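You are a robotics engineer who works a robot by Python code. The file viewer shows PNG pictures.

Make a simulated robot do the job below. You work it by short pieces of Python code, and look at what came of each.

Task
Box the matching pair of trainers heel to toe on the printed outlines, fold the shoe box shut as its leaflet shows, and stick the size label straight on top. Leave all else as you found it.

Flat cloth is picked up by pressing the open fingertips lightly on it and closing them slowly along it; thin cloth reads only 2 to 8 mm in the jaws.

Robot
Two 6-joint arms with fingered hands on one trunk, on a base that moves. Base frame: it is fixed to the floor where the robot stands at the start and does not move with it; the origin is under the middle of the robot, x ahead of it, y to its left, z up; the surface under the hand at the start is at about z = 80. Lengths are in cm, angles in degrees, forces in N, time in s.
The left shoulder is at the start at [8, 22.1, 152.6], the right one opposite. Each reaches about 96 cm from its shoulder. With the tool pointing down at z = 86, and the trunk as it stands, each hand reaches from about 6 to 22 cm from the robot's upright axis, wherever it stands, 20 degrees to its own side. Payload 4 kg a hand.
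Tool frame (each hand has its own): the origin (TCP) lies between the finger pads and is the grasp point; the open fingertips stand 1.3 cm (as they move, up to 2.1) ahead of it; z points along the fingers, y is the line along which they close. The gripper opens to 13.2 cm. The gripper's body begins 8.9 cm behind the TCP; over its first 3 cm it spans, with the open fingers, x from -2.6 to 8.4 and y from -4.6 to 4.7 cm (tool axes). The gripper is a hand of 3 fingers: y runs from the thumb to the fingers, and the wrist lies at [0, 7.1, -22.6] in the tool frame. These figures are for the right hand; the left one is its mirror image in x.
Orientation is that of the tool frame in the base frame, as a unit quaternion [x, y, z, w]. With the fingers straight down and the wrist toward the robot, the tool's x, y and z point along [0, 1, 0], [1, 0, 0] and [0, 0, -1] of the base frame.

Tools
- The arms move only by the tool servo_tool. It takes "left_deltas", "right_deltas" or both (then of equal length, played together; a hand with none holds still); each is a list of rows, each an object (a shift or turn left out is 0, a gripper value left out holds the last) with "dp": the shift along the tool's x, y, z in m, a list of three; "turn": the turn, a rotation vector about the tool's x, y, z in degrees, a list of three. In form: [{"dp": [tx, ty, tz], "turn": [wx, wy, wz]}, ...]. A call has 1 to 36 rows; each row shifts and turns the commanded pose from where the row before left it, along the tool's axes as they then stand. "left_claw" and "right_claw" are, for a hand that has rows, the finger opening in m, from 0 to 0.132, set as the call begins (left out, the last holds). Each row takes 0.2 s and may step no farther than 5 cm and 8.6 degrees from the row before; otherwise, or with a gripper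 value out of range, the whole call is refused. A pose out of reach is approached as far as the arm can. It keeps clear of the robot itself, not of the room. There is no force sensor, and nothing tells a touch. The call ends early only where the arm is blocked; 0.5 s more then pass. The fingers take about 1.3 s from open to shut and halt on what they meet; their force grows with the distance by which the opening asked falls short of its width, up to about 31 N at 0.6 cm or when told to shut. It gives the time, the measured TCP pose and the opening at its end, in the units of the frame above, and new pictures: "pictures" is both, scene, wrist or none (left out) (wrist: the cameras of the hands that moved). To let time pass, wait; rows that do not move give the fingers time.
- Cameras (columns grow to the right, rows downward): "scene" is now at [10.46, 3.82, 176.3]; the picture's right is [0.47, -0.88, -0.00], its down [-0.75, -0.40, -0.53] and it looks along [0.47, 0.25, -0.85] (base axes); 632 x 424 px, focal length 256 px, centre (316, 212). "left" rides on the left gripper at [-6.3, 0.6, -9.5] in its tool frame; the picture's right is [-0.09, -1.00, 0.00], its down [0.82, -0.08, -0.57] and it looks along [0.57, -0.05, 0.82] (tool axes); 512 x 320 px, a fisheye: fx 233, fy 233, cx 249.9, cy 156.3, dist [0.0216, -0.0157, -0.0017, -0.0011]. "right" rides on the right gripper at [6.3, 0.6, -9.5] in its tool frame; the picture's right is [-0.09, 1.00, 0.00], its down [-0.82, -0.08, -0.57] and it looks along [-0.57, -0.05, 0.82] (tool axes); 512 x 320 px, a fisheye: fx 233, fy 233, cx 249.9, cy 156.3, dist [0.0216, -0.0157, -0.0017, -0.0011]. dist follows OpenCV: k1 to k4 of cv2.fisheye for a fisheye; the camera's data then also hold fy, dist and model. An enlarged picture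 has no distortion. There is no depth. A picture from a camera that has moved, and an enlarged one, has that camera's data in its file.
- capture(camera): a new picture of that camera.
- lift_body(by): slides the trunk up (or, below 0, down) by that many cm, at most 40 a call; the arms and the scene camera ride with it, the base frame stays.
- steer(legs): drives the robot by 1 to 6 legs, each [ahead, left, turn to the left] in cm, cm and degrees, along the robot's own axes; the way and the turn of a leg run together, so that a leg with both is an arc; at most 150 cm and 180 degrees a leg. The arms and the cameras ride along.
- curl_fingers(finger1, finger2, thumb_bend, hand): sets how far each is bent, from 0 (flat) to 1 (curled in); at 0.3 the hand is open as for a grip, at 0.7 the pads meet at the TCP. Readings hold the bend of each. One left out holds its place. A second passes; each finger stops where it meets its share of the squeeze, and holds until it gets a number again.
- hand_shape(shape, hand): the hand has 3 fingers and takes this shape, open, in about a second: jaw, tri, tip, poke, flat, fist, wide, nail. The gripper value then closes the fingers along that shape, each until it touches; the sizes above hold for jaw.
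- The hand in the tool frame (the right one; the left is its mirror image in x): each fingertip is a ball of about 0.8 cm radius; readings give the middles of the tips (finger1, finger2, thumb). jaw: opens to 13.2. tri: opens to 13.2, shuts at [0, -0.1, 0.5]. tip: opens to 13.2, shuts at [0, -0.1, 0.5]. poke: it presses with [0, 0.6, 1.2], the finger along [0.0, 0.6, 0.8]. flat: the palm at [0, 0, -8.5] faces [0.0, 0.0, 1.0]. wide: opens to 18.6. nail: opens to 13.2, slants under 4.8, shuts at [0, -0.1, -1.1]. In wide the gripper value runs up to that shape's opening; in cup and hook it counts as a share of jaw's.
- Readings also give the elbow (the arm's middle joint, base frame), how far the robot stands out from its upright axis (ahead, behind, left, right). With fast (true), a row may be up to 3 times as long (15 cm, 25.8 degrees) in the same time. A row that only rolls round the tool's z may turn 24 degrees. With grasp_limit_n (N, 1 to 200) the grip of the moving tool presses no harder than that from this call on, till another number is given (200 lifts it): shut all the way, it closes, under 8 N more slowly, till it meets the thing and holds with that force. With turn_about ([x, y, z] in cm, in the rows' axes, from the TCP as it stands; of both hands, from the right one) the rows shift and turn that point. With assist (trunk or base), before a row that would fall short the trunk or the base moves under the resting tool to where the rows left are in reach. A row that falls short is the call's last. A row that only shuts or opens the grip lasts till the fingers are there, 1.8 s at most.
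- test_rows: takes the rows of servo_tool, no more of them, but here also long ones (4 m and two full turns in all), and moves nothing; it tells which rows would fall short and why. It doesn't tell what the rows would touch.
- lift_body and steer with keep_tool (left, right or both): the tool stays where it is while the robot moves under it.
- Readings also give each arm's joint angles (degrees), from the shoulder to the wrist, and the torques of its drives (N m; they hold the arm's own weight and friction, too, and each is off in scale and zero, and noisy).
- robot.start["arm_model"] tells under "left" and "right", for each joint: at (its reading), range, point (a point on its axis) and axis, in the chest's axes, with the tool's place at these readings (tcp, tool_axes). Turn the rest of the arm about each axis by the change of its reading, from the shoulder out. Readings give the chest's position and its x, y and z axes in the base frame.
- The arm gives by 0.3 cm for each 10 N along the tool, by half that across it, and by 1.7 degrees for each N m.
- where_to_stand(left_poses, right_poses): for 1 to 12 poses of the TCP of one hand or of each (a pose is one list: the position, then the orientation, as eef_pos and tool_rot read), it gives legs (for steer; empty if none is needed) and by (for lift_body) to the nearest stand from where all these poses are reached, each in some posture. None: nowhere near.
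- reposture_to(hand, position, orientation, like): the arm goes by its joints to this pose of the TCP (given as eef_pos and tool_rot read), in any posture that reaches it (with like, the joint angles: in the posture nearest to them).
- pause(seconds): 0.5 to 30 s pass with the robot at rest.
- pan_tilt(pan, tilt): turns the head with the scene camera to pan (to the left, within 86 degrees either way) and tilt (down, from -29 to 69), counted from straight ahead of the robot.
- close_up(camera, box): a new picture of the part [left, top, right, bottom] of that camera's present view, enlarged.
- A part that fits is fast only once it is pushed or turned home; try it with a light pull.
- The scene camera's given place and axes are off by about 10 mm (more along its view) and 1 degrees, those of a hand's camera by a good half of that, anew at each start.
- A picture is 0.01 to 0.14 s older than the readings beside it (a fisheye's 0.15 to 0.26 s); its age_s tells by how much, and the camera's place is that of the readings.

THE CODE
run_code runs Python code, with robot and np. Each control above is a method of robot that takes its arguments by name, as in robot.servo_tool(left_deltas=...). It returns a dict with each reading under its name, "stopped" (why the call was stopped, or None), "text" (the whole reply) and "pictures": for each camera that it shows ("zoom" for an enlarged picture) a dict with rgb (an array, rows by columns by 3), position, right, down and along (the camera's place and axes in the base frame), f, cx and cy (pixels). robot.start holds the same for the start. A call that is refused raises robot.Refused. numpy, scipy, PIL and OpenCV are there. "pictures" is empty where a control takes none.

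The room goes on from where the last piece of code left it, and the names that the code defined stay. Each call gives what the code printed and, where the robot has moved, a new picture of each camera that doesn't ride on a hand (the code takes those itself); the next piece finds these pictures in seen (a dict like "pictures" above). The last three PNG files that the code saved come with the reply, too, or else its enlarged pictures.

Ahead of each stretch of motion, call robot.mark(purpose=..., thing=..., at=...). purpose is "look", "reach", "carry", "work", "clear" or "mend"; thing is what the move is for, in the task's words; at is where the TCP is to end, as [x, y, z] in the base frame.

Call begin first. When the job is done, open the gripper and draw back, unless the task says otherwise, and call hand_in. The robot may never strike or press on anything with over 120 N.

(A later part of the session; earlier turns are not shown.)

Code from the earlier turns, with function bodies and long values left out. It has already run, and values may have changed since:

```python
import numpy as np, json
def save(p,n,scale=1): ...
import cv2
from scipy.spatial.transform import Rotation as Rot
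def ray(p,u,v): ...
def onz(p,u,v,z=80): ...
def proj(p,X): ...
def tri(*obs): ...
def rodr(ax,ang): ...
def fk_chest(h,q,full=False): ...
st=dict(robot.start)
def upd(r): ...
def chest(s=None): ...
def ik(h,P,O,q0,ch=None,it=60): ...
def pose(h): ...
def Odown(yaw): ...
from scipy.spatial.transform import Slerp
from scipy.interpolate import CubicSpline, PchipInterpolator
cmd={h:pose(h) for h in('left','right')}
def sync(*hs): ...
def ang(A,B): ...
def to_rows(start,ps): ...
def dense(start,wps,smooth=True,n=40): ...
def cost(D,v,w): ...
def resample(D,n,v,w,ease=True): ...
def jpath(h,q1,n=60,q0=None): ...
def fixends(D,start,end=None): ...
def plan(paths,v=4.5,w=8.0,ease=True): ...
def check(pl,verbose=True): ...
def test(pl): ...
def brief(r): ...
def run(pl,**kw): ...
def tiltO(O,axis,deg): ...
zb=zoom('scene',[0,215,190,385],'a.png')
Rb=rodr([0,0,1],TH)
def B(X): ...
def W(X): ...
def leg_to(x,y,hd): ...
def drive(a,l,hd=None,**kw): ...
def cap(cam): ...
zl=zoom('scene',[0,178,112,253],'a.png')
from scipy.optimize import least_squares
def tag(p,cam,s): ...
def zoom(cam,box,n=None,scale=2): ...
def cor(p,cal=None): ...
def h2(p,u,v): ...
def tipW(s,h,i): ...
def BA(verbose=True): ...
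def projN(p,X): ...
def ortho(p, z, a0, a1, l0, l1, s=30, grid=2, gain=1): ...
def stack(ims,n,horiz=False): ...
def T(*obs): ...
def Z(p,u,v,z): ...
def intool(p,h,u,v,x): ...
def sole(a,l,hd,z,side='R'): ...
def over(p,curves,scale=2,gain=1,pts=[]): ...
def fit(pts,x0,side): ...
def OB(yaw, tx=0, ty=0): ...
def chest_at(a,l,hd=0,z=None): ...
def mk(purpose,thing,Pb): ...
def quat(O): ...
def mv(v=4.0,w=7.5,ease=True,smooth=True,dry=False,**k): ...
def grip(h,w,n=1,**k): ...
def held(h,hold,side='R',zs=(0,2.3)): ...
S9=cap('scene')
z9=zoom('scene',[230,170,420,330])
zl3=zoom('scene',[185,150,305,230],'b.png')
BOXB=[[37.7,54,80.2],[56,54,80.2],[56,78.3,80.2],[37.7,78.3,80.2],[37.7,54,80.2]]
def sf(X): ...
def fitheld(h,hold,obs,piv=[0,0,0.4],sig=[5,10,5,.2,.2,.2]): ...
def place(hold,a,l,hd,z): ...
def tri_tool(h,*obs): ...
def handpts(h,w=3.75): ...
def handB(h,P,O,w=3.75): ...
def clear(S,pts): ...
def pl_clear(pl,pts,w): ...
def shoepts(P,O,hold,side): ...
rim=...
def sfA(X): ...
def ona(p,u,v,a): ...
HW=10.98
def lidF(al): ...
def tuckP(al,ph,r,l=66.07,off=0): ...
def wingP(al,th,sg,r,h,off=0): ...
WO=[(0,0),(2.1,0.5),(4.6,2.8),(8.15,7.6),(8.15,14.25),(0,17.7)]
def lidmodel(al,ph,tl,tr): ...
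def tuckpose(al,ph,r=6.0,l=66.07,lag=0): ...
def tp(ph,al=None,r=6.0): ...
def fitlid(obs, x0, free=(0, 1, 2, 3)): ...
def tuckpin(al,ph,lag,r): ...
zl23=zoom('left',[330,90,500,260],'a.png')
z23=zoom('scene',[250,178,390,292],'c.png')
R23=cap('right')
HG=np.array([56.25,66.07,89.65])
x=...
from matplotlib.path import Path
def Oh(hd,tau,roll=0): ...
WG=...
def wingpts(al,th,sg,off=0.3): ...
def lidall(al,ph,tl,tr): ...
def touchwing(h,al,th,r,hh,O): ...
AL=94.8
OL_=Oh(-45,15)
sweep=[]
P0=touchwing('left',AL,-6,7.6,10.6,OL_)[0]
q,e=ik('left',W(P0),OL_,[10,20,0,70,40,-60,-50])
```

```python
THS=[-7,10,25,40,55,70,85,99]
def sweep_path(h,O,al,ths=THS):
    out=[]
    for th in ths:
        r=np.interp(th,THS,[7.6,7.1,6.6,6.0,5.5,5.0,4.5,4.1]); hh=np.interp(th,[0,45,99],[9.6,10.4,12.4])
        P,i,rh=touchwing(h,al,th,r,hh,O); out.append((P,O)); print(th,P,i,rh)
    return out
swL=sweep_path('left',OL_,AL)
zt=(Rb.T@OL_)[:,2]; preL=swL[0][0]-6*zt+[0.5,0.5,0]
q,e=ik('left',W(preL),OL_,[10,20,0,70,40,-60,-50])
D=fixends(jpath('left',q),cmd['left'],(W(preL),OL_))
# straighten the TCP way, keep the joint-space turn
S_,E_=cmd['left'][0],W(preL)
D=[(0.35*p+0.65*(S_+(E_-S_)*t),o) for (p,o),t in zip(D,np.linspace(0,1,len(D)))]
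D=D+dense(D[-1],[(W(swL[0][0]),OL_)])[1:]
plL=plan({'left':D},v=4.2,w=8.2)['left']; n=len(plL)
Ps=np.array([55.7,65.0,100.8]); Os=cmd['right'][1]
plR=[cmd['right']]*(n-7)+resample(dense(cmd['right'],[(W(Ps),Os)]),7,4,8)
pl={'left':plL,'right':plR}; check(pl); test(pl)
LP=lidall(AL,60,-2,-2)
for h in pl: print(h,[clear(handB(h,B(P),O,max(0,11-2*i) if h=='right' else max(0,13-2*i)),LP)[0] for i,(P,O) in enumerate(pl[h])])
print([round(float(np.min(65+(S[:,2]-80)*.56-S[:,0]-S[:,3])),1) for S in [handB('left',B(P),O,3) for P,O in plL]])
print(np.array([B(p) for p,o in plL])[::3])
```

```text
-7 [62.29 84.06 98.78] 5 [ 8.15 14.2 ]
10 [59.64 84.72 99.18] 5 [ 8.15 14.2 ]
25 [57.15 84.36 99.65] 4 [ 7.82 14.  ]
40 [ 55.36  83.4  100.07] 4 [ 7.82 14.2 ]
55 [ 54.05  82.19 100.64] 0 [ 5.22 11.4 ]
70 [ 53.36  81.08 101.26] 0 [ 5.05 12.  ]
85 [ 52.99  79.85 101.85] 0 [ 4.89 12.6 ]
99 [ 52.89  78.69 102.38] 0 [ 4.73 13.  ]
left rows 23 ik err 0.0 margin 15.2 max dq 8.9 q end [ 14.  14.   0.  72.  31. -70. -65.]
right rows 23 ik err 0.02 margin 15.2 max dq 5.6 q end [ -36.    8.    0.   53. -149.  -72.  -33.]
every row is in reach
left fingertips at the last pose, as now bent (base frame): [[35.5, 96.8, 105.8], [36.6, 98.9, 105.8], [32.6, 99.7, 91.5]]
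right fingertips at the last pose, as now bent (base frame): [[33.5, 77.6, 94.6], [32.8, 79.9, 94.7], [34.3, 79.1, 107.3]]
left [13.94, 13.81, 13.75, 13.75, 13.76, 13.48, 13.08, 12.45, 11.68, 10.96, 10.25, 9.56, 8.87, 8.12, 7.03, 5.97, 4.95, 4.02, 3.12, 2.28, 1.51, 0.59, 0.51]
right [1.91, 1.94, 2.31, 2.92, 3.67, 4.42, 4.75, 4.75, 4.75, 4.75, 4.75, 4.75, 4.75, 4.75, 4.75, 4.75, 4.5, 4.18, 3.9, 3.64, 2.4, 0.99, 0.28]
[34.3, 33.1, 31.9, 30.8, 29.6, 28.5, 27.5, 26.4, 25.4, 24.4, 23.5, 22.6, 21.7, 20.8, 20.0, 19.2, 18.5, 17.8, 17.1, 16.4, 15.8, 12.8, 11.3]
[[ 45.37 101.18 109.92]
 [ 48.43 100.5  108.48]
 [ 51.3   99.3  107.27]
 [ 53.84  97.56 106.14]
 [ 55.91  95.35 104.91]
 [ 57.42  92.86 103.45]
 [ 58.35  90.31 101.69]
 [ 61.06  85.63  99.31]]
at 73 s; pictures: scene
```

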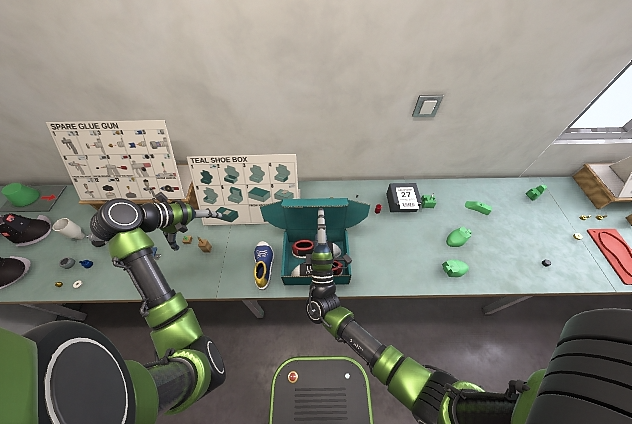

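```python
def sweep_path(h,O,al,ths=THS):
    out=[]
    for th in ths:
        r=np.interp(th,THS,[8.5,7.6,6.7,6.0,5.5,5.0,4.5,4.1]); hh=np.interp(th,[0,45,99],[9.9,10.4,12.4])
        P,i,rh=touchwing(h,al,th,r,hh,O); out.append((P,O)); print(th,P,i,rh)
    return out
swL=sweep_path('left',OL_,AL)
preL=swL[0][0]-5*zt+[0.5,0.5,0]
q,e=ik('left',W(preL),OL_,[10,20,0,70,40,-60,-50])
D=fixends(jpath('left',q),cmd['left'],(W(preL),OL_)); S_,E_=cmd['left'][0],W(preL)
D=[(0.35*p+0.65*(S_+(E_-S_)*t),o) for (p,o),t in zip(D,np.linspace(0,1,len(D)))]
D=D+dense(D[-1],[(W(swL[0][0]),OL_)])[1:]
plL=plan({'left':D},v=3.6,w=8.2)['left']; n=len(plL)
Ps=np.array([55.8,65.0,100.8])
plR=[cmd['right']]*(n-8)+resample(dense(cmd['right'],[(W(Ps),Os)]),8,4,8)
pl={'left':plL,'right':plR}; check(pl)
print([clear(handB('left',B(P),O,0),LP)[0] for P,O in plL][-6:])
mk('reach','left side flap of the lid',swL[0][0])
run(pl,left_claw=0.0,right_claw=0.0,grasp_limit_n=25)
z24=zoom('scene',[235,178,385,292]); over(z24,lidmodel(AL,60,-2,-2)+[BOXB],gain=1.2).save('a.png')
L24=cap('left'); over(L24,lidmodel(AL,60,-2,-2),gain=1.2).save('b.png')
R24=cap('right'); over(R24,lidmodel(AL,60,-2,-2),gain=1.2).save('c.png')
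print(st['left_fingertips'],st['right_fingertips'])
```

```text
-7 [61.5  85.07 99.14] 4 [ 8.15 13.8 ]
10 [59.1  85.12 99.46] 4 [ 8.15 14.  ]
25 [57.12 84.45 99.79] 4 [ 7.99 14.2 ]
40 [ 55.36  83.4  100.11] 4 [ 7.66 14.4 ]
55 [ 54.05  82.19 100.64] 0 [ 5.22 11.4 ]
70 [ 53.36  81.08 101.26] 0 [ 5.05 12.  ]
85 [ 52.99  79.85 101.85] 0 [ 4.89 12.6 ]
99 [ 52.89  78.69 102.38] 0 [ 4.73 13.  ]
left rows 23 ik err 0.0 margin 15.2 max dq 8.9 q end [ 15.  13.   0.  74.  32. -71. -66.]
right rows 23 ik err 0.01 margin 15.2 max dq 4.9 q end [ -36.    8.    0.   53. -149.  -72.  -33.]
[4.32, 3.43, 2.59, 1.81, 0.81, 0.44]
t 78.9 stopped None | l: [32.85 99.76 99.25] err [0.15 0.01 0.11] 0.3deg w 0.01 | r: [ 33.43  78.72 100.97] err [ 0.05 -0.18  0.17] 0.3deg w 0.0 | chest z 152.6
[[-1.14, 0.26, 0.33], [1.21, 0.19, 0.41], [0.01, -0.01, 0.02]] [[1.22, 0.2, 0.32], [-1.2, 0.09, 0.27], [0.06, -0.17, 0.06]]
at 79 s; pictures: scene, a.png, b.png, c.png
```

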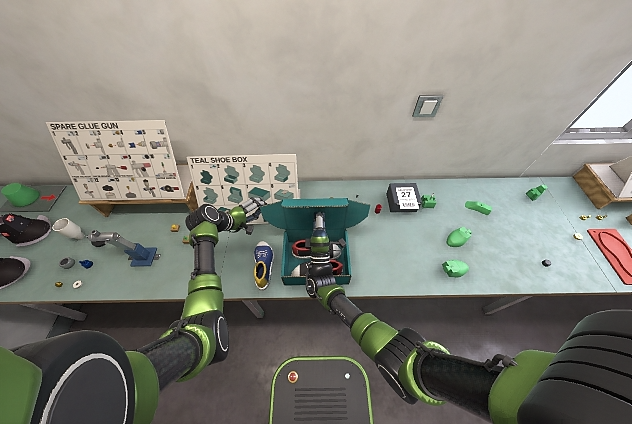

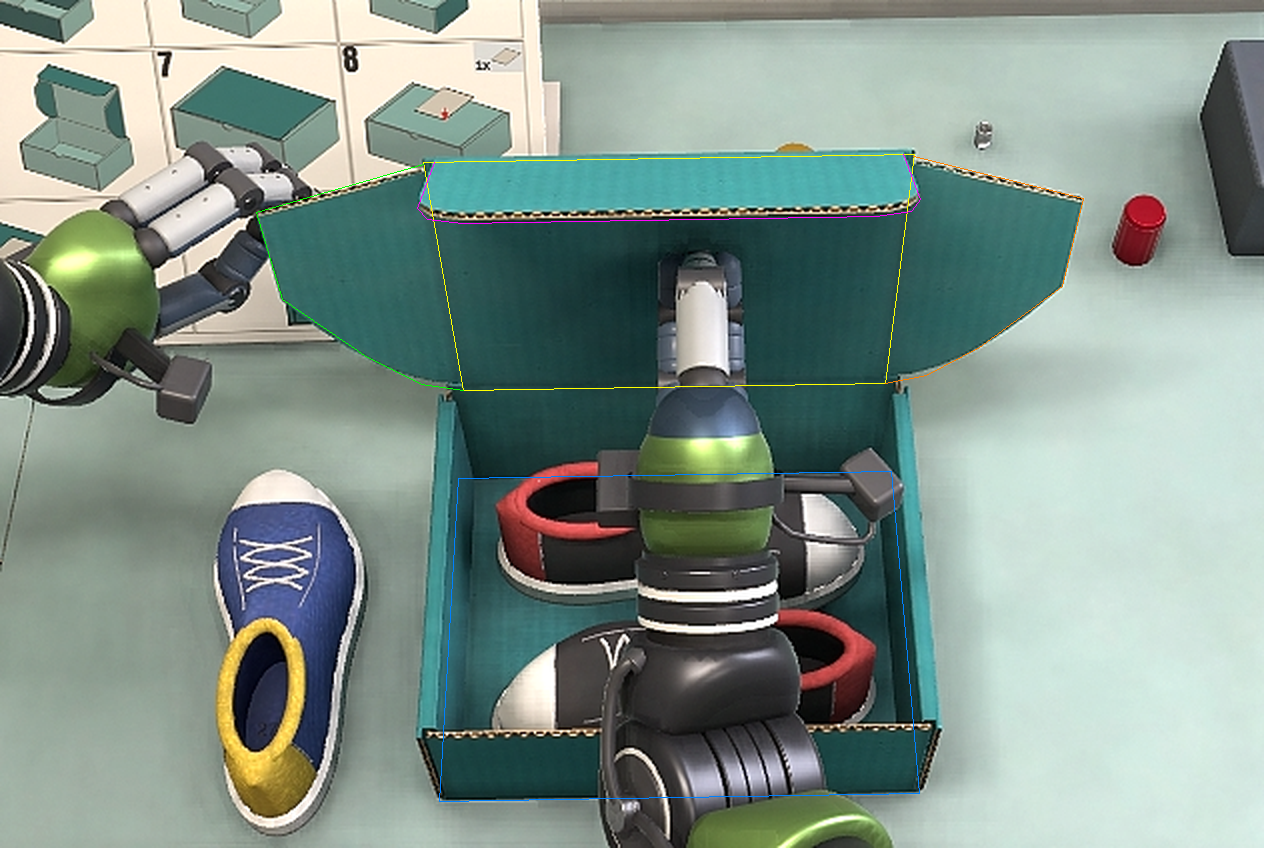

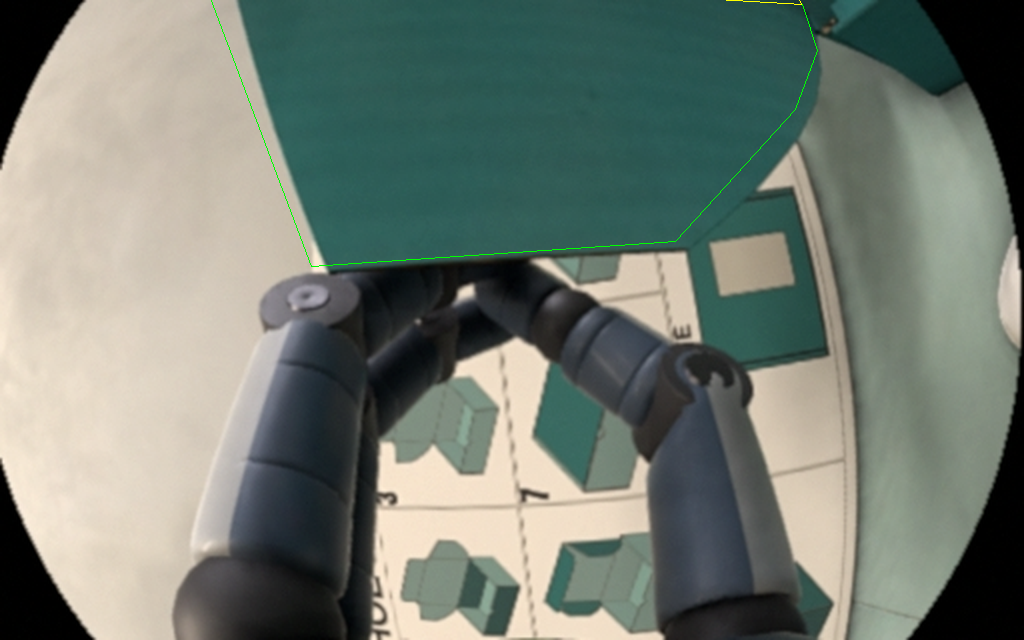

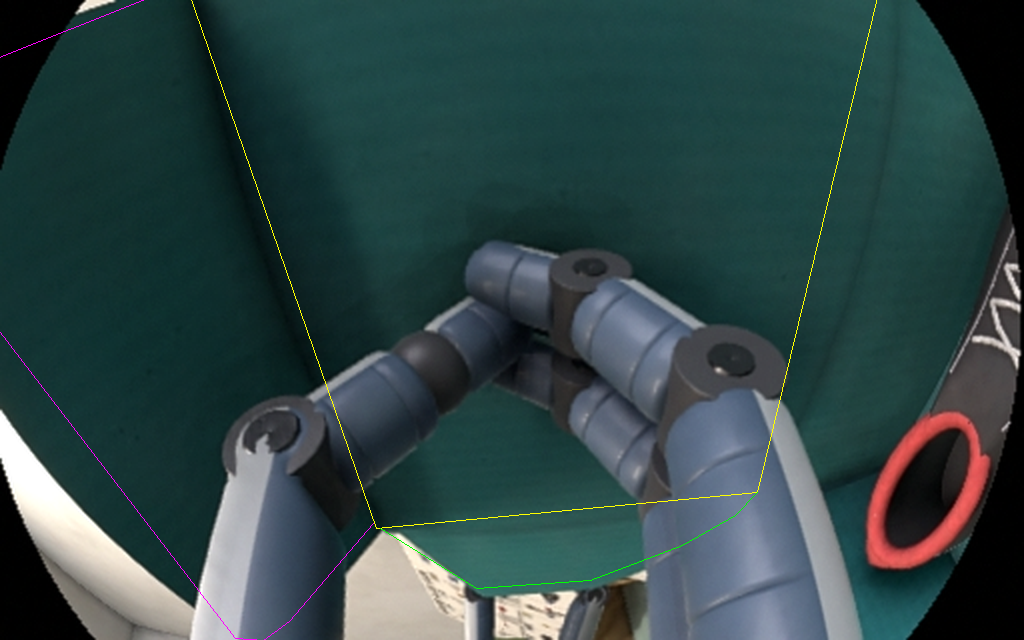

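```python
WS=-1.2
def shutB(h,P,O):
    S=handB(h,P,O,WS); zt=(Rb.T@O)[:,2]; S[[0,9],:3]-=0.1*zt; S[18,:3]-=0.35*zt; return S
def touchwing(h,al,th,r,hh,O):
    sg=1 if h=='left' else -1; pts=wingpts(al,th,sg)
    for s in np.arange(7,-1,-0.25):
        if clear(shutB(h,wingP(al,th,sg,r,hh,s),O)[:27],pts)[0]<0: break
    lo,hi=s,s+0.25
    for i in range(4):
        s=(lo+hi)/2; P=wingP(al,th,sg,r,hh,s)
        if clear(shutB(h,P,O)[:27],pts)[0]<0: lo=s
        else: hi=s
    P=wingP(al,th,sg,r,hh,hi); S=shutB(h,P,O)[:27]; c,i=clear(S,pts); j=np.linalg.norm(pts-S[i,:3],axis=1).argmin()
    return P,i,WG[j]
def sweep_path(h,O,al,ths=THS):
    out=[]
    for th in ths:
        r=np.interp(th,THS,[8.5,7.6,6.7,6.0,5.5,5.0,4.5,4.1]); hh=np.interp(th,[0,45,99],[9.9,10.6,12.9])
        P,i,rh=touchwing(h,al,th,r,hh,O); out.append((P,O)); print(th,P,i,rh)
    return out
swL=sweep_path('left',OL_,AL)
mk('work','fold the left side flap of the lid in',swL[-1][0])
mv(left=swL[1:],v=1.2)
z25=zoom('scene',[235,178,385,292]); over(z25,lidmodel(AL,60,99,-2)+[BOXB],gain=1.2).save('a.png')
L25=cap('left'); over(L25,lidmodel(AL,60,99,-2),gain=1.2).save('b.png')
R25=cap('right'); over(R25,lidmodel(AL,60,99,-2),gain=1.2).save('c.png')
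```

```text
-7 [61.51 85.07 99.14] 4 [ 8.15 13.6 ]
10 [59.1  85.12 99.5 ] 4 [ 8.15 13.8 ]
25 [57.13 84.45 99.9 ] 4 [ 7.99 14.  ]
40 [ 55.37  83.4  100.28] 4 [ 7.82 14.2 ]
55 [ 54.02  82.12 100.9 ] 0 [ 5.38 11.2 ]
70 [ 53.34  80.96 101.6 ] 0 [ 5.22 11.8 ]
85 [ 53.01  79.7  102.27] 0 [ 5.05 12.4 ]
99 [ 52.97  78.49 102.87] 0 [ 4.89 13.  ]
t 81.9 stopped None | l: [ 26.72  90.77 102.9 ] err [ 0.15 -0.12  0.03] 0.3deg w 0.01 | r: [ 33.4   78.69 100.96] err [ 0.02 -0.21  0.16] 0.3deg w 0.0 | chest z 152.6
at 82 s; pictures: scene, a.png, b.png, c.png
```

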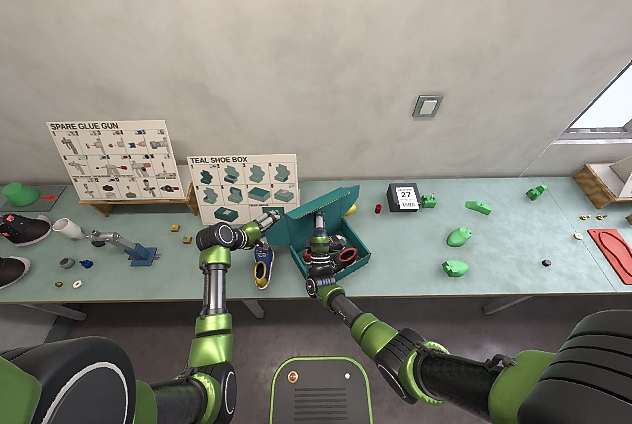

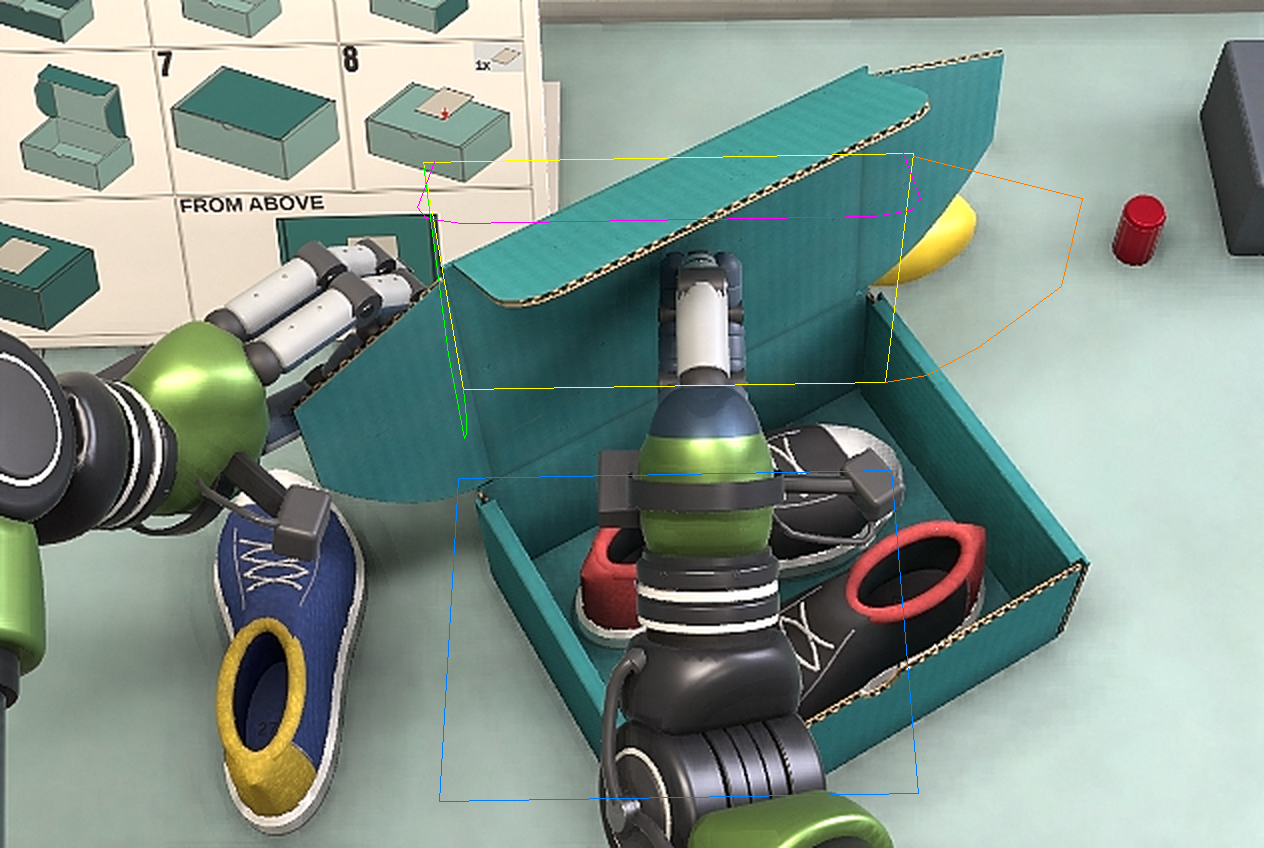

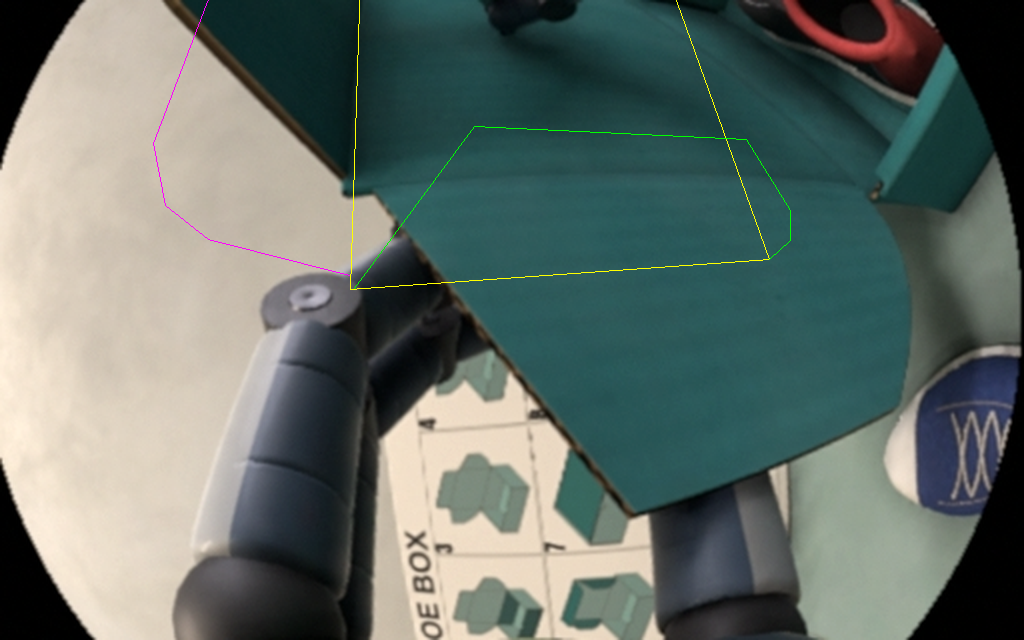

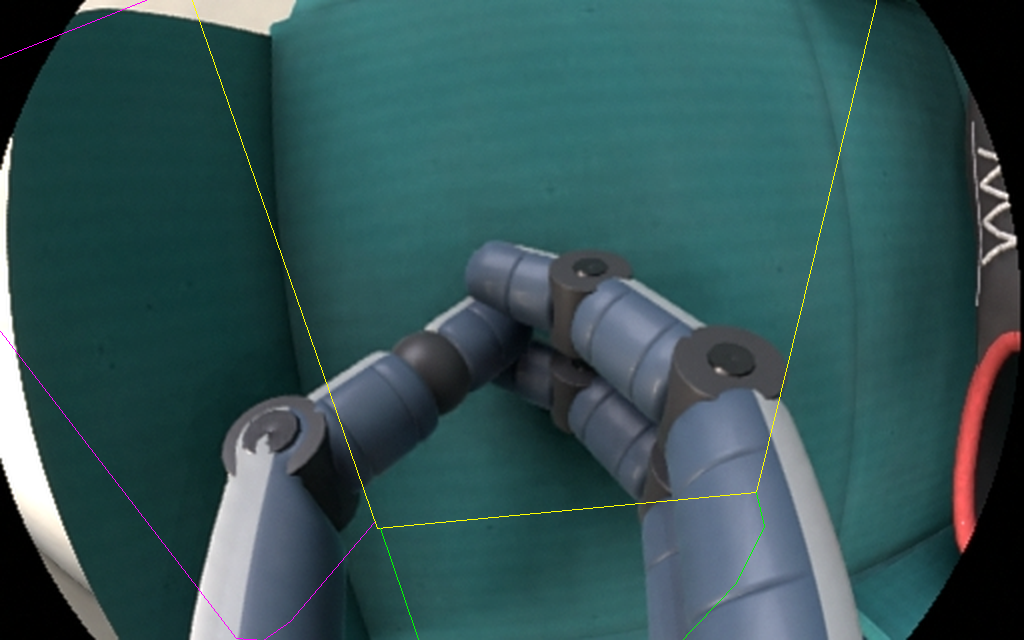

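```python
C0=np.array([46.85,66.1,0]); BX=np.zeros(3)
def X2B(X,bx=None):
    bx=BX if bx is None else bx
    return (np.array(X,float)-C0)@rodr([0,0,1],bx[2]).T+C0+[bx[0],bx[1],0]
def B2X(X,bx=None):
    bx=BX if bx is None else bx
    return (np.array(X,float)-C0-[bx[0],bx[1],0])@rodr([0,0,1],bx[2])+C0
def PO(P,O,bx=None):
    bx=BX if bx is None else bx
    return X2B(P,bx),rodr([0,0,1],bx[2])@O
CORN=dict(FLt=[37.75,78.25,89.7],FRt=[37.75,53.9,89.7],BLt=[55.85,78.27,89.7],BRt=[55.85,53.9,89.7],FLb=[37.68,78.25,80.3],FRb=[37.68,53.9,80.3],BLb=[55.95,78.25,80.3],BRb=[55.95,53.95,80.3])
def fitbox(obs,x0,free=range(8)):
    # x: da,dl,yaw,al,ph,tl,tr,hinge a
    global BX,HG
    free=list(free); x0=np.array(x0,float)
    def pt(n,x):
        global HG
        if n in CORN: return X2B(CORN[n],x[:3])
        HG=np.array([x[7],66.07,89.65]); al,ph,tl,tr=x[3:7]
        X=dict(nL=lambda:wingP(al,tl,1,0,17.85),nR=lambda:wingP(al,tr,-1,0,17.85),wLt=lambda:wingP(al,tl,1,8.15,14.25,.15),wLb=lambda:wingP(al,tl,1,8.15,7.6,.15),wRt=lambda:wingP(al,tr,-1,8.15,14.25,.15),wRb=lambda:wingP(al,tr,-1,8.15,7.6,.15),tL=lambda:tuckP(al,ph,7.45,76.0,.15),tR=lambda:tuckP(al,ph,7.45,56.1,.15))[n]()
        return X2B(X,x[:3])
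    def full(y):
        x=x0.copy(); x[free]=y; return x
    def f(y):
        out=[]; x=full(y)
        for n,(p,u,v) in obs:
            o,d=ray(cor(p),u,v); D=W(pt(n,x))-o; out+=list(D-d*np.linalg.norm(D))
        return np.r_[out,1e-3*(x-x0)[:7],0.4*(x-x0)[7]]
    s=least_squares(f,x0[free]); x=full(s.x); BX=x[:3].copy(); HG=np.array([x[7],66.07,89.65])
    print('da,dl,yaw',x[:3],'lid,tuck,wl,wr',x[3:7].round(1),'hinge',round(x[7],2),'res',np.linalg.norm(s.fun[:3*len(obs)].reshape(-1,3),axis=1)); return x
def boxcurves(x):
    return [X2B(c,x[:3]) for c in lidmodel(*x[3:7])+[BOXB,[[a,l,89.7] for a,l,z in BOXB]]]
x25=fitbox([('FRt',h2(z25,1089,565)),('FRb',h2(z25,1060,636)),('BRt',h2(z25,882,294)),('BLt',h2(z25,477,503)),('BLb',h2(z25,490,577)),('nL',h2(z25,443,270)),('nR',h2(z25,868,72)),('wLt',h2(z25,296,410)),('wRt',h2(z25,1002,52)),('wRb',h2(z25,994,142)),('wLt',h2(L25,633,515)),('wLb',h2(L25,900,407)),('tR',h2(z25,926,104)),('tL',h2(z25,503,303))],[1,-5,29,95,60,17,-2,56.2])
print({k:X2B(v) for k,v in CORN.items() if k.endswith('b')}); print('bench edge',Z(z9,400/2,678/2,80.2),Z(z9,800/2,672/2,80.2))
over(z25,boxcurves(x25),gain=1.2).save('a.png')
print(st['left_joint angles'],st['right_joint angles'])
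```

```text
da,dl,yaw [ 0.95 -4.96 29.3 ] lid,tuck,wl,wr [94.9 57.5  6.4 -0.5] hinge 56.16 res [0.17 0.25 0.08 0.13 0.14 0.16 0.12 0.27 0.04 0.08 0.26 0.18 0.23 0.45]
{'FLb': array([33.86, 67.24, 80.3 ]), 'FRb': array([45.77, 46.01, 80.3 ]), 'BLb': array([49.79, 76.18, 80.3 ]), 'BRb': array([61.68, 54.99, 80.3 ])}
bench edge [33.18 79.32 80.2 ] [33.16 51.6  80.2 ]
[8.1, -3.2, 0.0, 100.7, 28.3, -76.2, -54.6] [-36.3, 6.7, 0.0, 55.0, -149.0, -71.3, -33.5]
at 82 s; pictures: a.png
```

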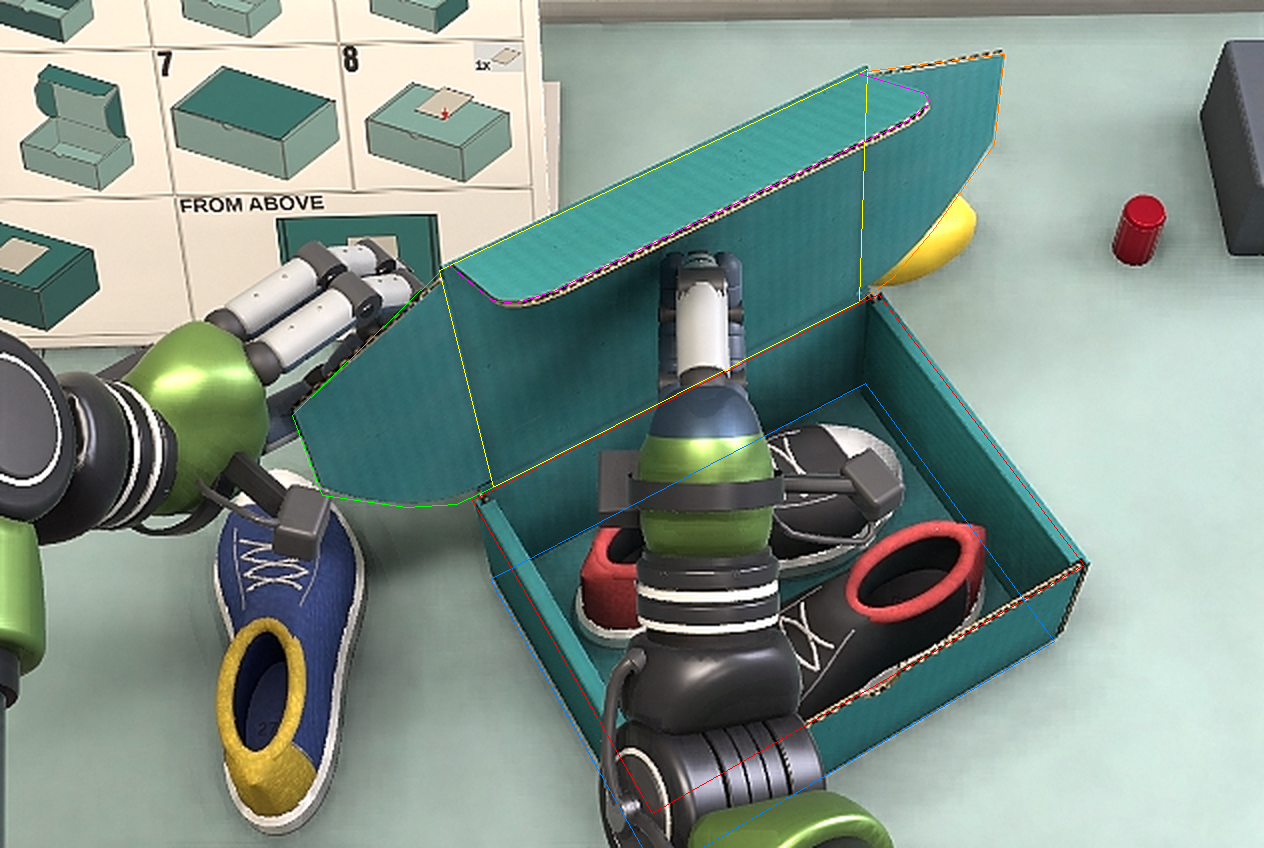

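```python
PIN={'left':np.array([0,0,0.4]),'right':np.array([0,0,0.4])}
def wingpinch(h,al,th,delta,tau,r=5.8,hh=12.3,bx=None):
    sg=1 if h=='left' else -1; e,n=lidF(al); yv=np.array([0,sg,0.]); t=np.radians(th+delta)
    rad=np.cos(t)*yv+np.sin(t)*n; m=np.sin(t)*yv-np.cos(t)*n
    z=-rad*np.cos(np.radians(tau))-e*np.sin(np.radians(tau)); O=np.array([np.cross(m,z),m,z]).T
    P=wingP(al,th,sg,r,hh,0.15)-O@PIN[h]
    return PO(P,Rb@O,bx)
def handB(h,P,O,w=3.75):
    S=handpts(h,w); S[-1]=[-3.6*(1 if h=='right' else -1),0,-12.2,1.9]; s=1 if h=='right' else -1
    S=np.r_[S,[[7.6*s,0.4,-11.8,2.0],[4.5*s,0.4,-12.3,1.2]]]
    return np.c_[np.array(P)+S[:,:3]@(Rb.T@O).T,S[:,3]]
def tuckpts(al,ph): return np.array([tuckP(al,ph,r,l) for r in np.arange(0,8.1,.5) for l in np.arange(55.55,76.6,.5)])
blue=np.array([[a,l,z] for a in np.arange(36,56,1.) for l in(84,86.5,89) for z in(84,87.7)])
bxF=np.array([2.7,-4.1,0]); bxG=np.array([2.0,-1.0,0])
for tau in(25,35):
  print('tau',tau)
  qq={h:np.array([15,20,0,60,70,-105,20.]) for h in('left','right')}
  for al,th,bx in[(95,0,bxF),(95,20,bxG),(95,50,bxG),(95,75,bxG),(95,98,bxG),(75,98,bxG),(55,98,bxG),(43,98,bxG)]:
    dl=35-57*th/98; out=[]; SS={}
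    for h in qq:
        P,O=wingpinch(h,al,th,dl,tau,bx=bx); qq[h],e=ik(h,W(P),O,qq[h]); S=handB(h,P,O,0.3); SS[h]=S
        out.append(f"{h[0]} {qq[h].round().astype(int)} e{e:.1f} tuck {clear(S,X2B(tuckpts(al,58),bx))} rim {clear(S,X2B(rim,bx))} blue {clear(S,blue)[0]} zmin {(S[:,2]-S[:,3]).min():.0f}")
    print(al,th,*out,sep=' | ')
```

```text
tau 25
95 | 0 | l [  14   27    0   55   67 -109    6] e0.0 tuck (7.13, 0) rim (11.72, 9) blue 14.0 zmin 100 | r [  20   31    0   47   64 -113    0] e0.0 tuck (7.09, 0) rim (11.79, 9) blue 40.28 zmin 100
95 | 20 | l [  17   17    0   70   69 -106   13] e0.0 tuck (6.95, 0) rim (11.61, 9) blue 12.78 zmin 100 | r [  17   17    0   70   69 -107   13] e0.0 tuck (6.92, 0) rim (11.68, 9) blue 36.89 zmin 100
95 | 50 | l [ 14   4   0  88  70 -93  23] e0.0 tuck (6.59, 0) rim (11.25, 9) blue 13.01 zmin 100 | r [ 15   5   0  88  70 -94  23] e0.0 tuck (6.56, 0) rim (11.3, 9) blue 35.27 zmin 100
95 | 75 | l [  8  -3   0  97  68 -79  30] e0.0 tuck (5.07, 36) rim (10.89, 9) blue 13.77 zmin 100 | r [  9  -3   0  97  68 -79  30] e0.0 tuck (5.04, 36) rim (10.91, 9) blue 32.75 zmin 100
95 | 98 | l [  0  -8   0 102  63 -63  38] e0.0 tuck (3.65, 36) rim (10.83, 9) blue 14.64 zmin 101 | r [  1  -8   0 102  63 -63  38] e0.0 tuck (3.64, 36) rim (10.83, 9) blue 29.95 zmin 101
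75 | 98 | l [  0 -15   0  93  86 -52  -3] e0.0 tuck (3.65, 36) rim (7.73, 37) blue 10.46 zmin 97 | r [  1 -16   0  93  86 -53  -3] e0.0 tuck (3.64, 36) rim (7.75, 37) blue 27.72 zmin 97
55 | 98 | l [  0 -12   0  70 114 -60 -51] e0.0 tuck (3.65, 36) rim (3.18, 37) blue 4.54 zmin 87 | r [  1 -12   0  70 113 -61 -51] e0.0 tuck (3.64, 36) rim (3.23, 37) blue 25.64 zmin 87
43 | 98 | l [  0  -1   0  43 125 -74 -78] e0.0 tuck (3.65, 36) rim (0.55, 24) blue 1.9 zmin 80 | r [  1  -1   0  43 124 -75 -78] e0.0 tuck (3.64, 36) rim (0.54, 24) blue 24.86 zmin 80
tau 35
95 | 0 | l [  11   27    0   59   62 -111   16] e0.0 tuck (7.09, 0) rim (11.87, 9) blue 14.02 zmin 100 | r [  18   31    0   53   59 -115   10] e0.1 tuck (7.06, 0) rim (11.94, 9) blue 40.28 zmin 100
95 | 20 | l [  15   18    0   74   64 -109   23] e0.0 tuck (6.9, 0) rim (11.77, 9) blue 12.85 zmin 100 | r [  15   18    0   74   63 -109   23] e0.0 tuck (6.87, 0) rim (11.84, 9) blue 36.89 zmin 100
95 | 50 | l [ 12   7   0  90  64 -97  34] e0.0 tuck (5.72, 36) rim (11.39, 9) blue 13.1 zmin 100 | r [ 13   7   0  90  64 -97  34] e0.0 tuck (5.68, 36) rim (11.44, 9) blue 35.29 zmin 100
95 | 75 | l [  7   0   0  99  61 -84  43] e0.0 tuck (3.62, 36) rim (11.01, 9) blue 13.85 zmin 101 | r [  7   0   0  99  61 -84  43] e0.0 tuck (3.59, 36) rim (11.04, 9) blue 32.93 zmin 101
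95 | 98 | l [ -1  -4   0 104  55 -70  53] e0.0 tuck (2.07, 36) rim (10.95, 9) blue 14.86 zmin 101 | r [  0  -4   0 104  55 -71  52] e0.0 tuck (2.05, 36) rim (10.95, 9) blue 30.28 zmin 101
75 | 98 | l [ -1 -16   0 100  72 -54  17] e0.0 tuck (2.07, 36) rim (8.47, 9) blue 12.32 zmin 98 | r [  0 -16   0 100  72 -54  17] e0.0 tuck (2.05, 36) rim (8.47, 9) blue 28.02 zmin 98
55 | 98 | l [ -1 -16   0  81 103 -51 -33] e0.0 tuck (2.07, 36) rim (4.72, 37) blue 6.07 zmin 91 | r [  0 -16   0  81 103 -52 -33] e0.0 tuck (2.05, 36) rim (4.75, 37) blue 25.79 zmin 91
43 | 98 | l [ -1 -10   0  61 120 -61 -62] e0.0 tuck (2.07, 36) rim (1.37, 24) blue 3.44 zmin 84 | r [  0 -10   0  61 119 -61 -62] e0.0 tuck (2.05, 36) rim (1.37, 24) blue 24.88 zmin 84
at 82 s; pictures: none, as the robot has not moved
```

```python
TAU=32
def boxpts(x): return np.r_[X2B(lidall(*x[3:7]),x[:3]),X2B(rim,x[:3])]
BP=boxpts(x25)
# left: out behind the flap, roll, straddle
Pst,Ost=wingpinch('left',95,4,14,TAU,r=5.9,hh=12.0,bx=x25[:3]); zt=(Rb.T@Ost)[:,2]; print(Pst,Rb.T@Ost)
P0,O0=B(cmd['left'][0]),cmd['left'][1]
Om=Slerp([0,1],Rot.from_matrix([O0,Ost]))([0.12,0.75]).as_matrix()
wpL=[([50.5,85,102.5],Om[0]),(Pst-6.5*zt+[1.0,1.0,-1],Om[1]),(Pst-4.5*zt,Ost),(Pst,Ost)]
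DL=dense(cmd['left'],[(W(p),o) for p,o in wpL])
Pw,Ow=wingpinch('right',95,0,37,TAU,bx=bxF); ztR=(Rb.T@Ow)[:,2]; Pw=Pw-9*ztR; print(Pw)
q,e=ik('right',W(Pw),Ow,[20,20,0,60,65,-108,10]); print(q,e)
DJ=fixends(jpath('right',q,81),cmd['right'],(W(Pw),Ow))
kp=np.array([B(cmd['right'][0]),[47,60,103],[44,50,106],[48,41,107.5],Pw]); ks=[0,.2,.45,.75,1]
PP=PchipInterpolator(ks,kp)(np.linspace(0,1,81))
DR=[(W(p),o) for p,(pj,o) in zip(PP,DJ)]
print(np.array([B(p) for p,o in DJ])[::10])
pl=plan({'left':DL,'right':DR},v=4.2,w=8.2); check(pl); test(pl)
for h in pl: print(h,[clear(handB(h,B(P),O,5.0),BP)[0] for P,O in pl[h]])
```

```text
[ 48.12  81.01 101.85] [[-0.45  0.68  0.58]
 [ 0.32  0.73 -0.6 ]
 [-0.83 -0.08 -0.55]]
[ 55.74  38.82 107.27]
[  26.74   25.18    0.     70.28   65.27 -115.     17.  ] 6.388217454952713
[[ 55.8   65.   100.8 ]
 [ 58.91  52.83  99.51]
 [ 58.3   42.73  96.1 ]
 [ 55.62  36.48  91.78]
 [ 52.91  34.55  88.21]
 [ 51.79  35.9   87.14]
 [ 52.69  38.45  89.87]
 [ 54.65  39.94  96.82]
 [ 55.74  38.82 107.27]]
left rows 32 ik err 1.06 margin 0.0 max dq 3.7 q end [  18.    1.    0.   92.   68. -108.   24.]
right rows 32 ik err 18.68 margin 0.0 max dq 10.6 q end [  27.   25.    0.   70.   65. -115.   17.]
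left hand would fall short: row 23 (row 23: joint 5 at its end (1 is at the shoulder); short by 0.2 cm and 4.0 degrees; another posture of the arm reaches the last pose; with assist the robot looks for a place from which the rows are in reach)
right hand would fall short: row 12, 13, 14, 15, 16, 17, 18, 19, 20, 21, 22, 23, 24, 25, 26, 27, 28, 29, 30, 31, 32 (row 12: joint 5 at its end (1 is at the shoulder); short by 0.7 cm and 4.0 degrees; no clear posture reaches the last pose from here; it does with the base -7.1 cm ahead and -7.1 to the left; it does with the tool turned by [7.0, -9.0, -9.
left [0.8, 1.62, 2.39, 3.15, 2.96, 2.56, 2.22, 1.98, 1.84, 1.79, 1.84, 1.96, 2.11, 2.3, 2.48, 2.66, 2.83, 2.97, 3.09, 3.16, 3.2, 3.21, 3.18, 3.12, 3.07, 3.01, 2.96, 2.96, 2.63, 2.28, 2.33, 2.15]
right [0.59, 2.11, 3.57, 4.92, 6.15, 7.22, 8.11, 8.87, 9.4, 9.07, 8.63, 8.35, 8.26, 8.34, 8.53, 8.78, 9.11, 9.46, 9.56, 9.72, 10.05, 10.73, 11.63, 12.4, 12.62, 13.11, 13.85, 14.81, 15.08, 14.47, 13.9, 13.64]
at 82 s; pictures: scene
```

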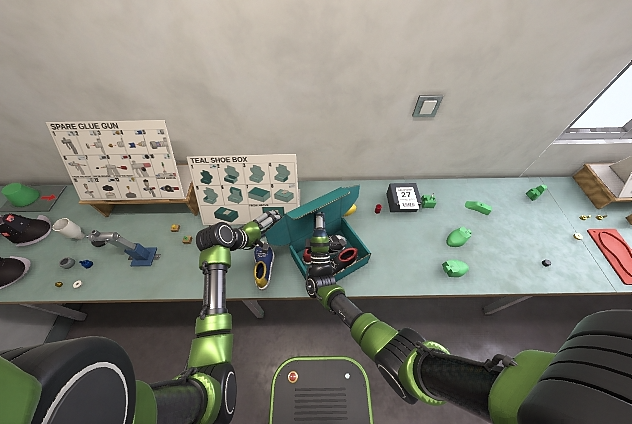

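```python
def ikpos(h,P,q0):
    c,C=chest(); Pc=C.T@(np.array(P)-c); q=np.array(q0,float)
    for i in range(40):
        p,o,pts,axs=fk_chest(h,q,True); e=Pc-p
        if np.linalg.norm(e)<0.01: break
        J=np.array([np.cross(axs[j],p-pts[j]) for j in(0,1,3)]).T
        dq=np.degrees(np.linalg.solve(J.T@J+np.eye(3),J.T@e)); dq*=min(1,15/np.abs(dq).max()); q[[0,1,3]]+=dq
    return q,C@o
def wpath(h,keys,n=80,start=None,q0=None):
    # keys: (s, P bench, wrist angles or None / O for the last)
    start=start or cmd[h]; q=ik(h,*start,st[h+'_joint angles'] if q0 is None else q0)[0]
    ss=[0]+[k[0] for k in keys]; PP=PchipInterpolator(ss,np.array([start[0]]+[W(k[1]) for k in keys]))
    kw=[(0,q[4:].copy())]+[(k[0],np.array(k[2],float)) for k in keys if k[2] is not None]
    QQ=PchipInterpolator([k[0] for k in kw],np.array([k[1] for k in kw])); D=[]
    for t in np.linspace(0,1,n):
        q[4:]=QQ(t); q,O=ikpos(h,PP(t),q); D.append((PP(t),O))
    return D
TAU=30; D0=41
Pst,Ost=wingpinch('left',95,4,14,TAU,r=5.9,hh=12.0,bx=x25[:3]); qL,e=ik('left',W(Pst),Ost,[15,0,0,90,68,-105,24]); print(Pst,qL,e)
radL=X2B(wingP(95,4,1,1,12))-X2B(wingP(95,4,1,0,12))
DL=wpath('left',[(0.3,[49.8,86,102],None),(0.72,Pst+5.5*radL+[0.3,0.3,0],qL[4:]+[-3,4,-8]),(1,Pst,qL[4:])]); DL=fixends(DL,cmd['left'],(W(Pst),Ost))
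Pr,Or=wingpinch('right',95,0,D0,TAU,bx=bxF); qR,e=ik('right',W(Pr),Or,[20,20,0,60,65,-108,10]); print(Pr,qR,e)
DR=wpath('right',[(0.2,[47,60,102],None),(0.45,[45,50,102],[-50,-70,-15]),(0.75,[49,41,102.5],None),(1,[55,37,102.5],[62,-104,10])]); DR=fixends(DR,cmd['right'])+[]
pl=plan({'left':DL,'right':DR},v=4.2,w=8.2); check(pl); test(pl)
for h in pl: print(h,[clear(handB(h,B(P),O,5.0),BP)[0] for P,O in pl[h]])
print(Rb.T@pl['right'][-1][1], min(clear(handB('left',B(P),O,5.0),blue)[0] for P,O in pl['left']))
```

```text
[ 48.12  81.01 101.84] [  18.97    0.99    0.     91.58   69.58 -107.37   21.52] 0.0008030549446001741
[ 59.87  44.93 102.11] [  19.18   26.01    0.     59.14   64.18 -110.39   11.44] 0.006093868186247825
left rows 33 ik err 0.02 margin 7.6 max dq 3.0 q end [  19.    1.    0.   92.   70. -107.   22.]
right rows 33 ik err 0.0 margin 11.0 max dq 7.1 q end [  29.   10.    0.   83.   62. -104.   10.]
every row is in reach
left fingertips at the last pose, as now bent (base frame): [[22.4, 91.6, 102.7], [21.2, 92.0, 100.6], [21.5, 91.5, 101.8]]
right fingertips at the last pose, as now bent (base frame): [[41.7, 52.5, 103.4], [41.1, 51.5, 101.4], [41.2, 52.0, 102.5]]
left [0.58, 0.68, 0.55, 0.46, 0.48, 0.46, 0.46, 0.57, 0.61, 0.66, 0.78, 0.93, 0.98, 1.04, 1.1, 1.09, 1.02, 0.97, 0.82, 0.75, 0.68, 0.64, 0.72, 0.9, 1.18, 1.52, 1.86, 2.13, 2.16, 1.93, 2.01, 2.12, 2.15]
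right [0.75, 2.56, 4.29, 5.9, 7.33, 8.53, 8.68, 8.87, 9.17, 9.54, 9.96, 10.4, 10.84, 10.43, 10.03, 9.7, 9.45, 9.27, 9.18, 9.17, 9.25, 9.39, 9.57, 9.77, 9.97, 10.23, 10.62, 11.16, 11.81, 12.56, 13.36, 14.11, 14.46]
[[ 0.34  0.55  0.76]
 [ 0.38 -0.82  0.43]
 [ 0.86  0.14 -0.49]] 10.05
at 82 s; pictures: scene
```

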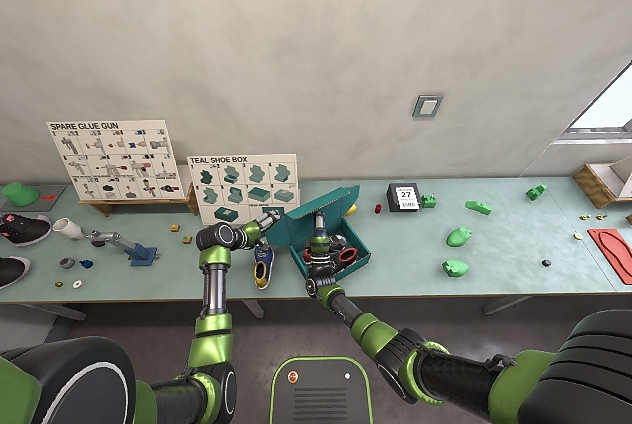

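```python
DL=wpath('left',[(0.25,[52,86.5,102.3],None),(0.72,Pst+7*radL+[0.5,0.5,0],qL[4:]+[-2,5,-5]),(1,Pst,qL[4:])]); DL=fixends(DL,cmd['left'],(W(Pst),Ost))
pl=plan({'left':DL,'right':DR},v=4.2,w=8.2); check(pl)
print([clear(handB('left',B(P),O,5.0),BP)[0] for P,O in pl['left']])
mk('mend','left side flap, to turn the box back',Pst)
run(pl,left_claw=0.05,right_claw=0.05)
z26=zoom('scene',[235,178,385,292]); over(z26,boxcurves(x25),gain=1.2).save('a.png')
L26=cap('left'); over(L26,boxcurves(x25),gain=1.2).save('b.png')
R26=cap('right'); over(R26,boxcurves(x25),gain=1.2).save('c.png')
```

```text
left rows 33 ik err 0.02 margin 7.6 max dq 3.0 q end [  19.    1.    0.   92.   70. -107.   22.]
right rows 33 ik err 0.0 margin 11.0 max dq 7.1 q end [  29.   10.    0.   83.   62. -104.   10.]
[0.69, 0.86, 0.95, 0.97, 1.07, 1.22, 1.4, 1.57, 1.72, 1.88, 2.04, 2.14, 2.21, 2.2, 2.06, 1.85, 1.7, 1.55, 1.45, 1.39, 1.37, 1.37, 1.4, 1.53, 1.83, 2.26, 2.73, 3.05, 2.57, 1.93, 1.93, 2.1, 2.15]
t 89.8 stopped None | l: [ 21.58  91.52 101.87] err [ 0.39 -0.29  0.03] 0.2deg w 4.98 | r: [ 41.28  51.78 102.5 ] err [ 0.14 -0.2   0.  ] 0.2deg w 5.0 | chest z 152.71
at 90 s; pictures: scene, a.png, b.png, c.png
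```

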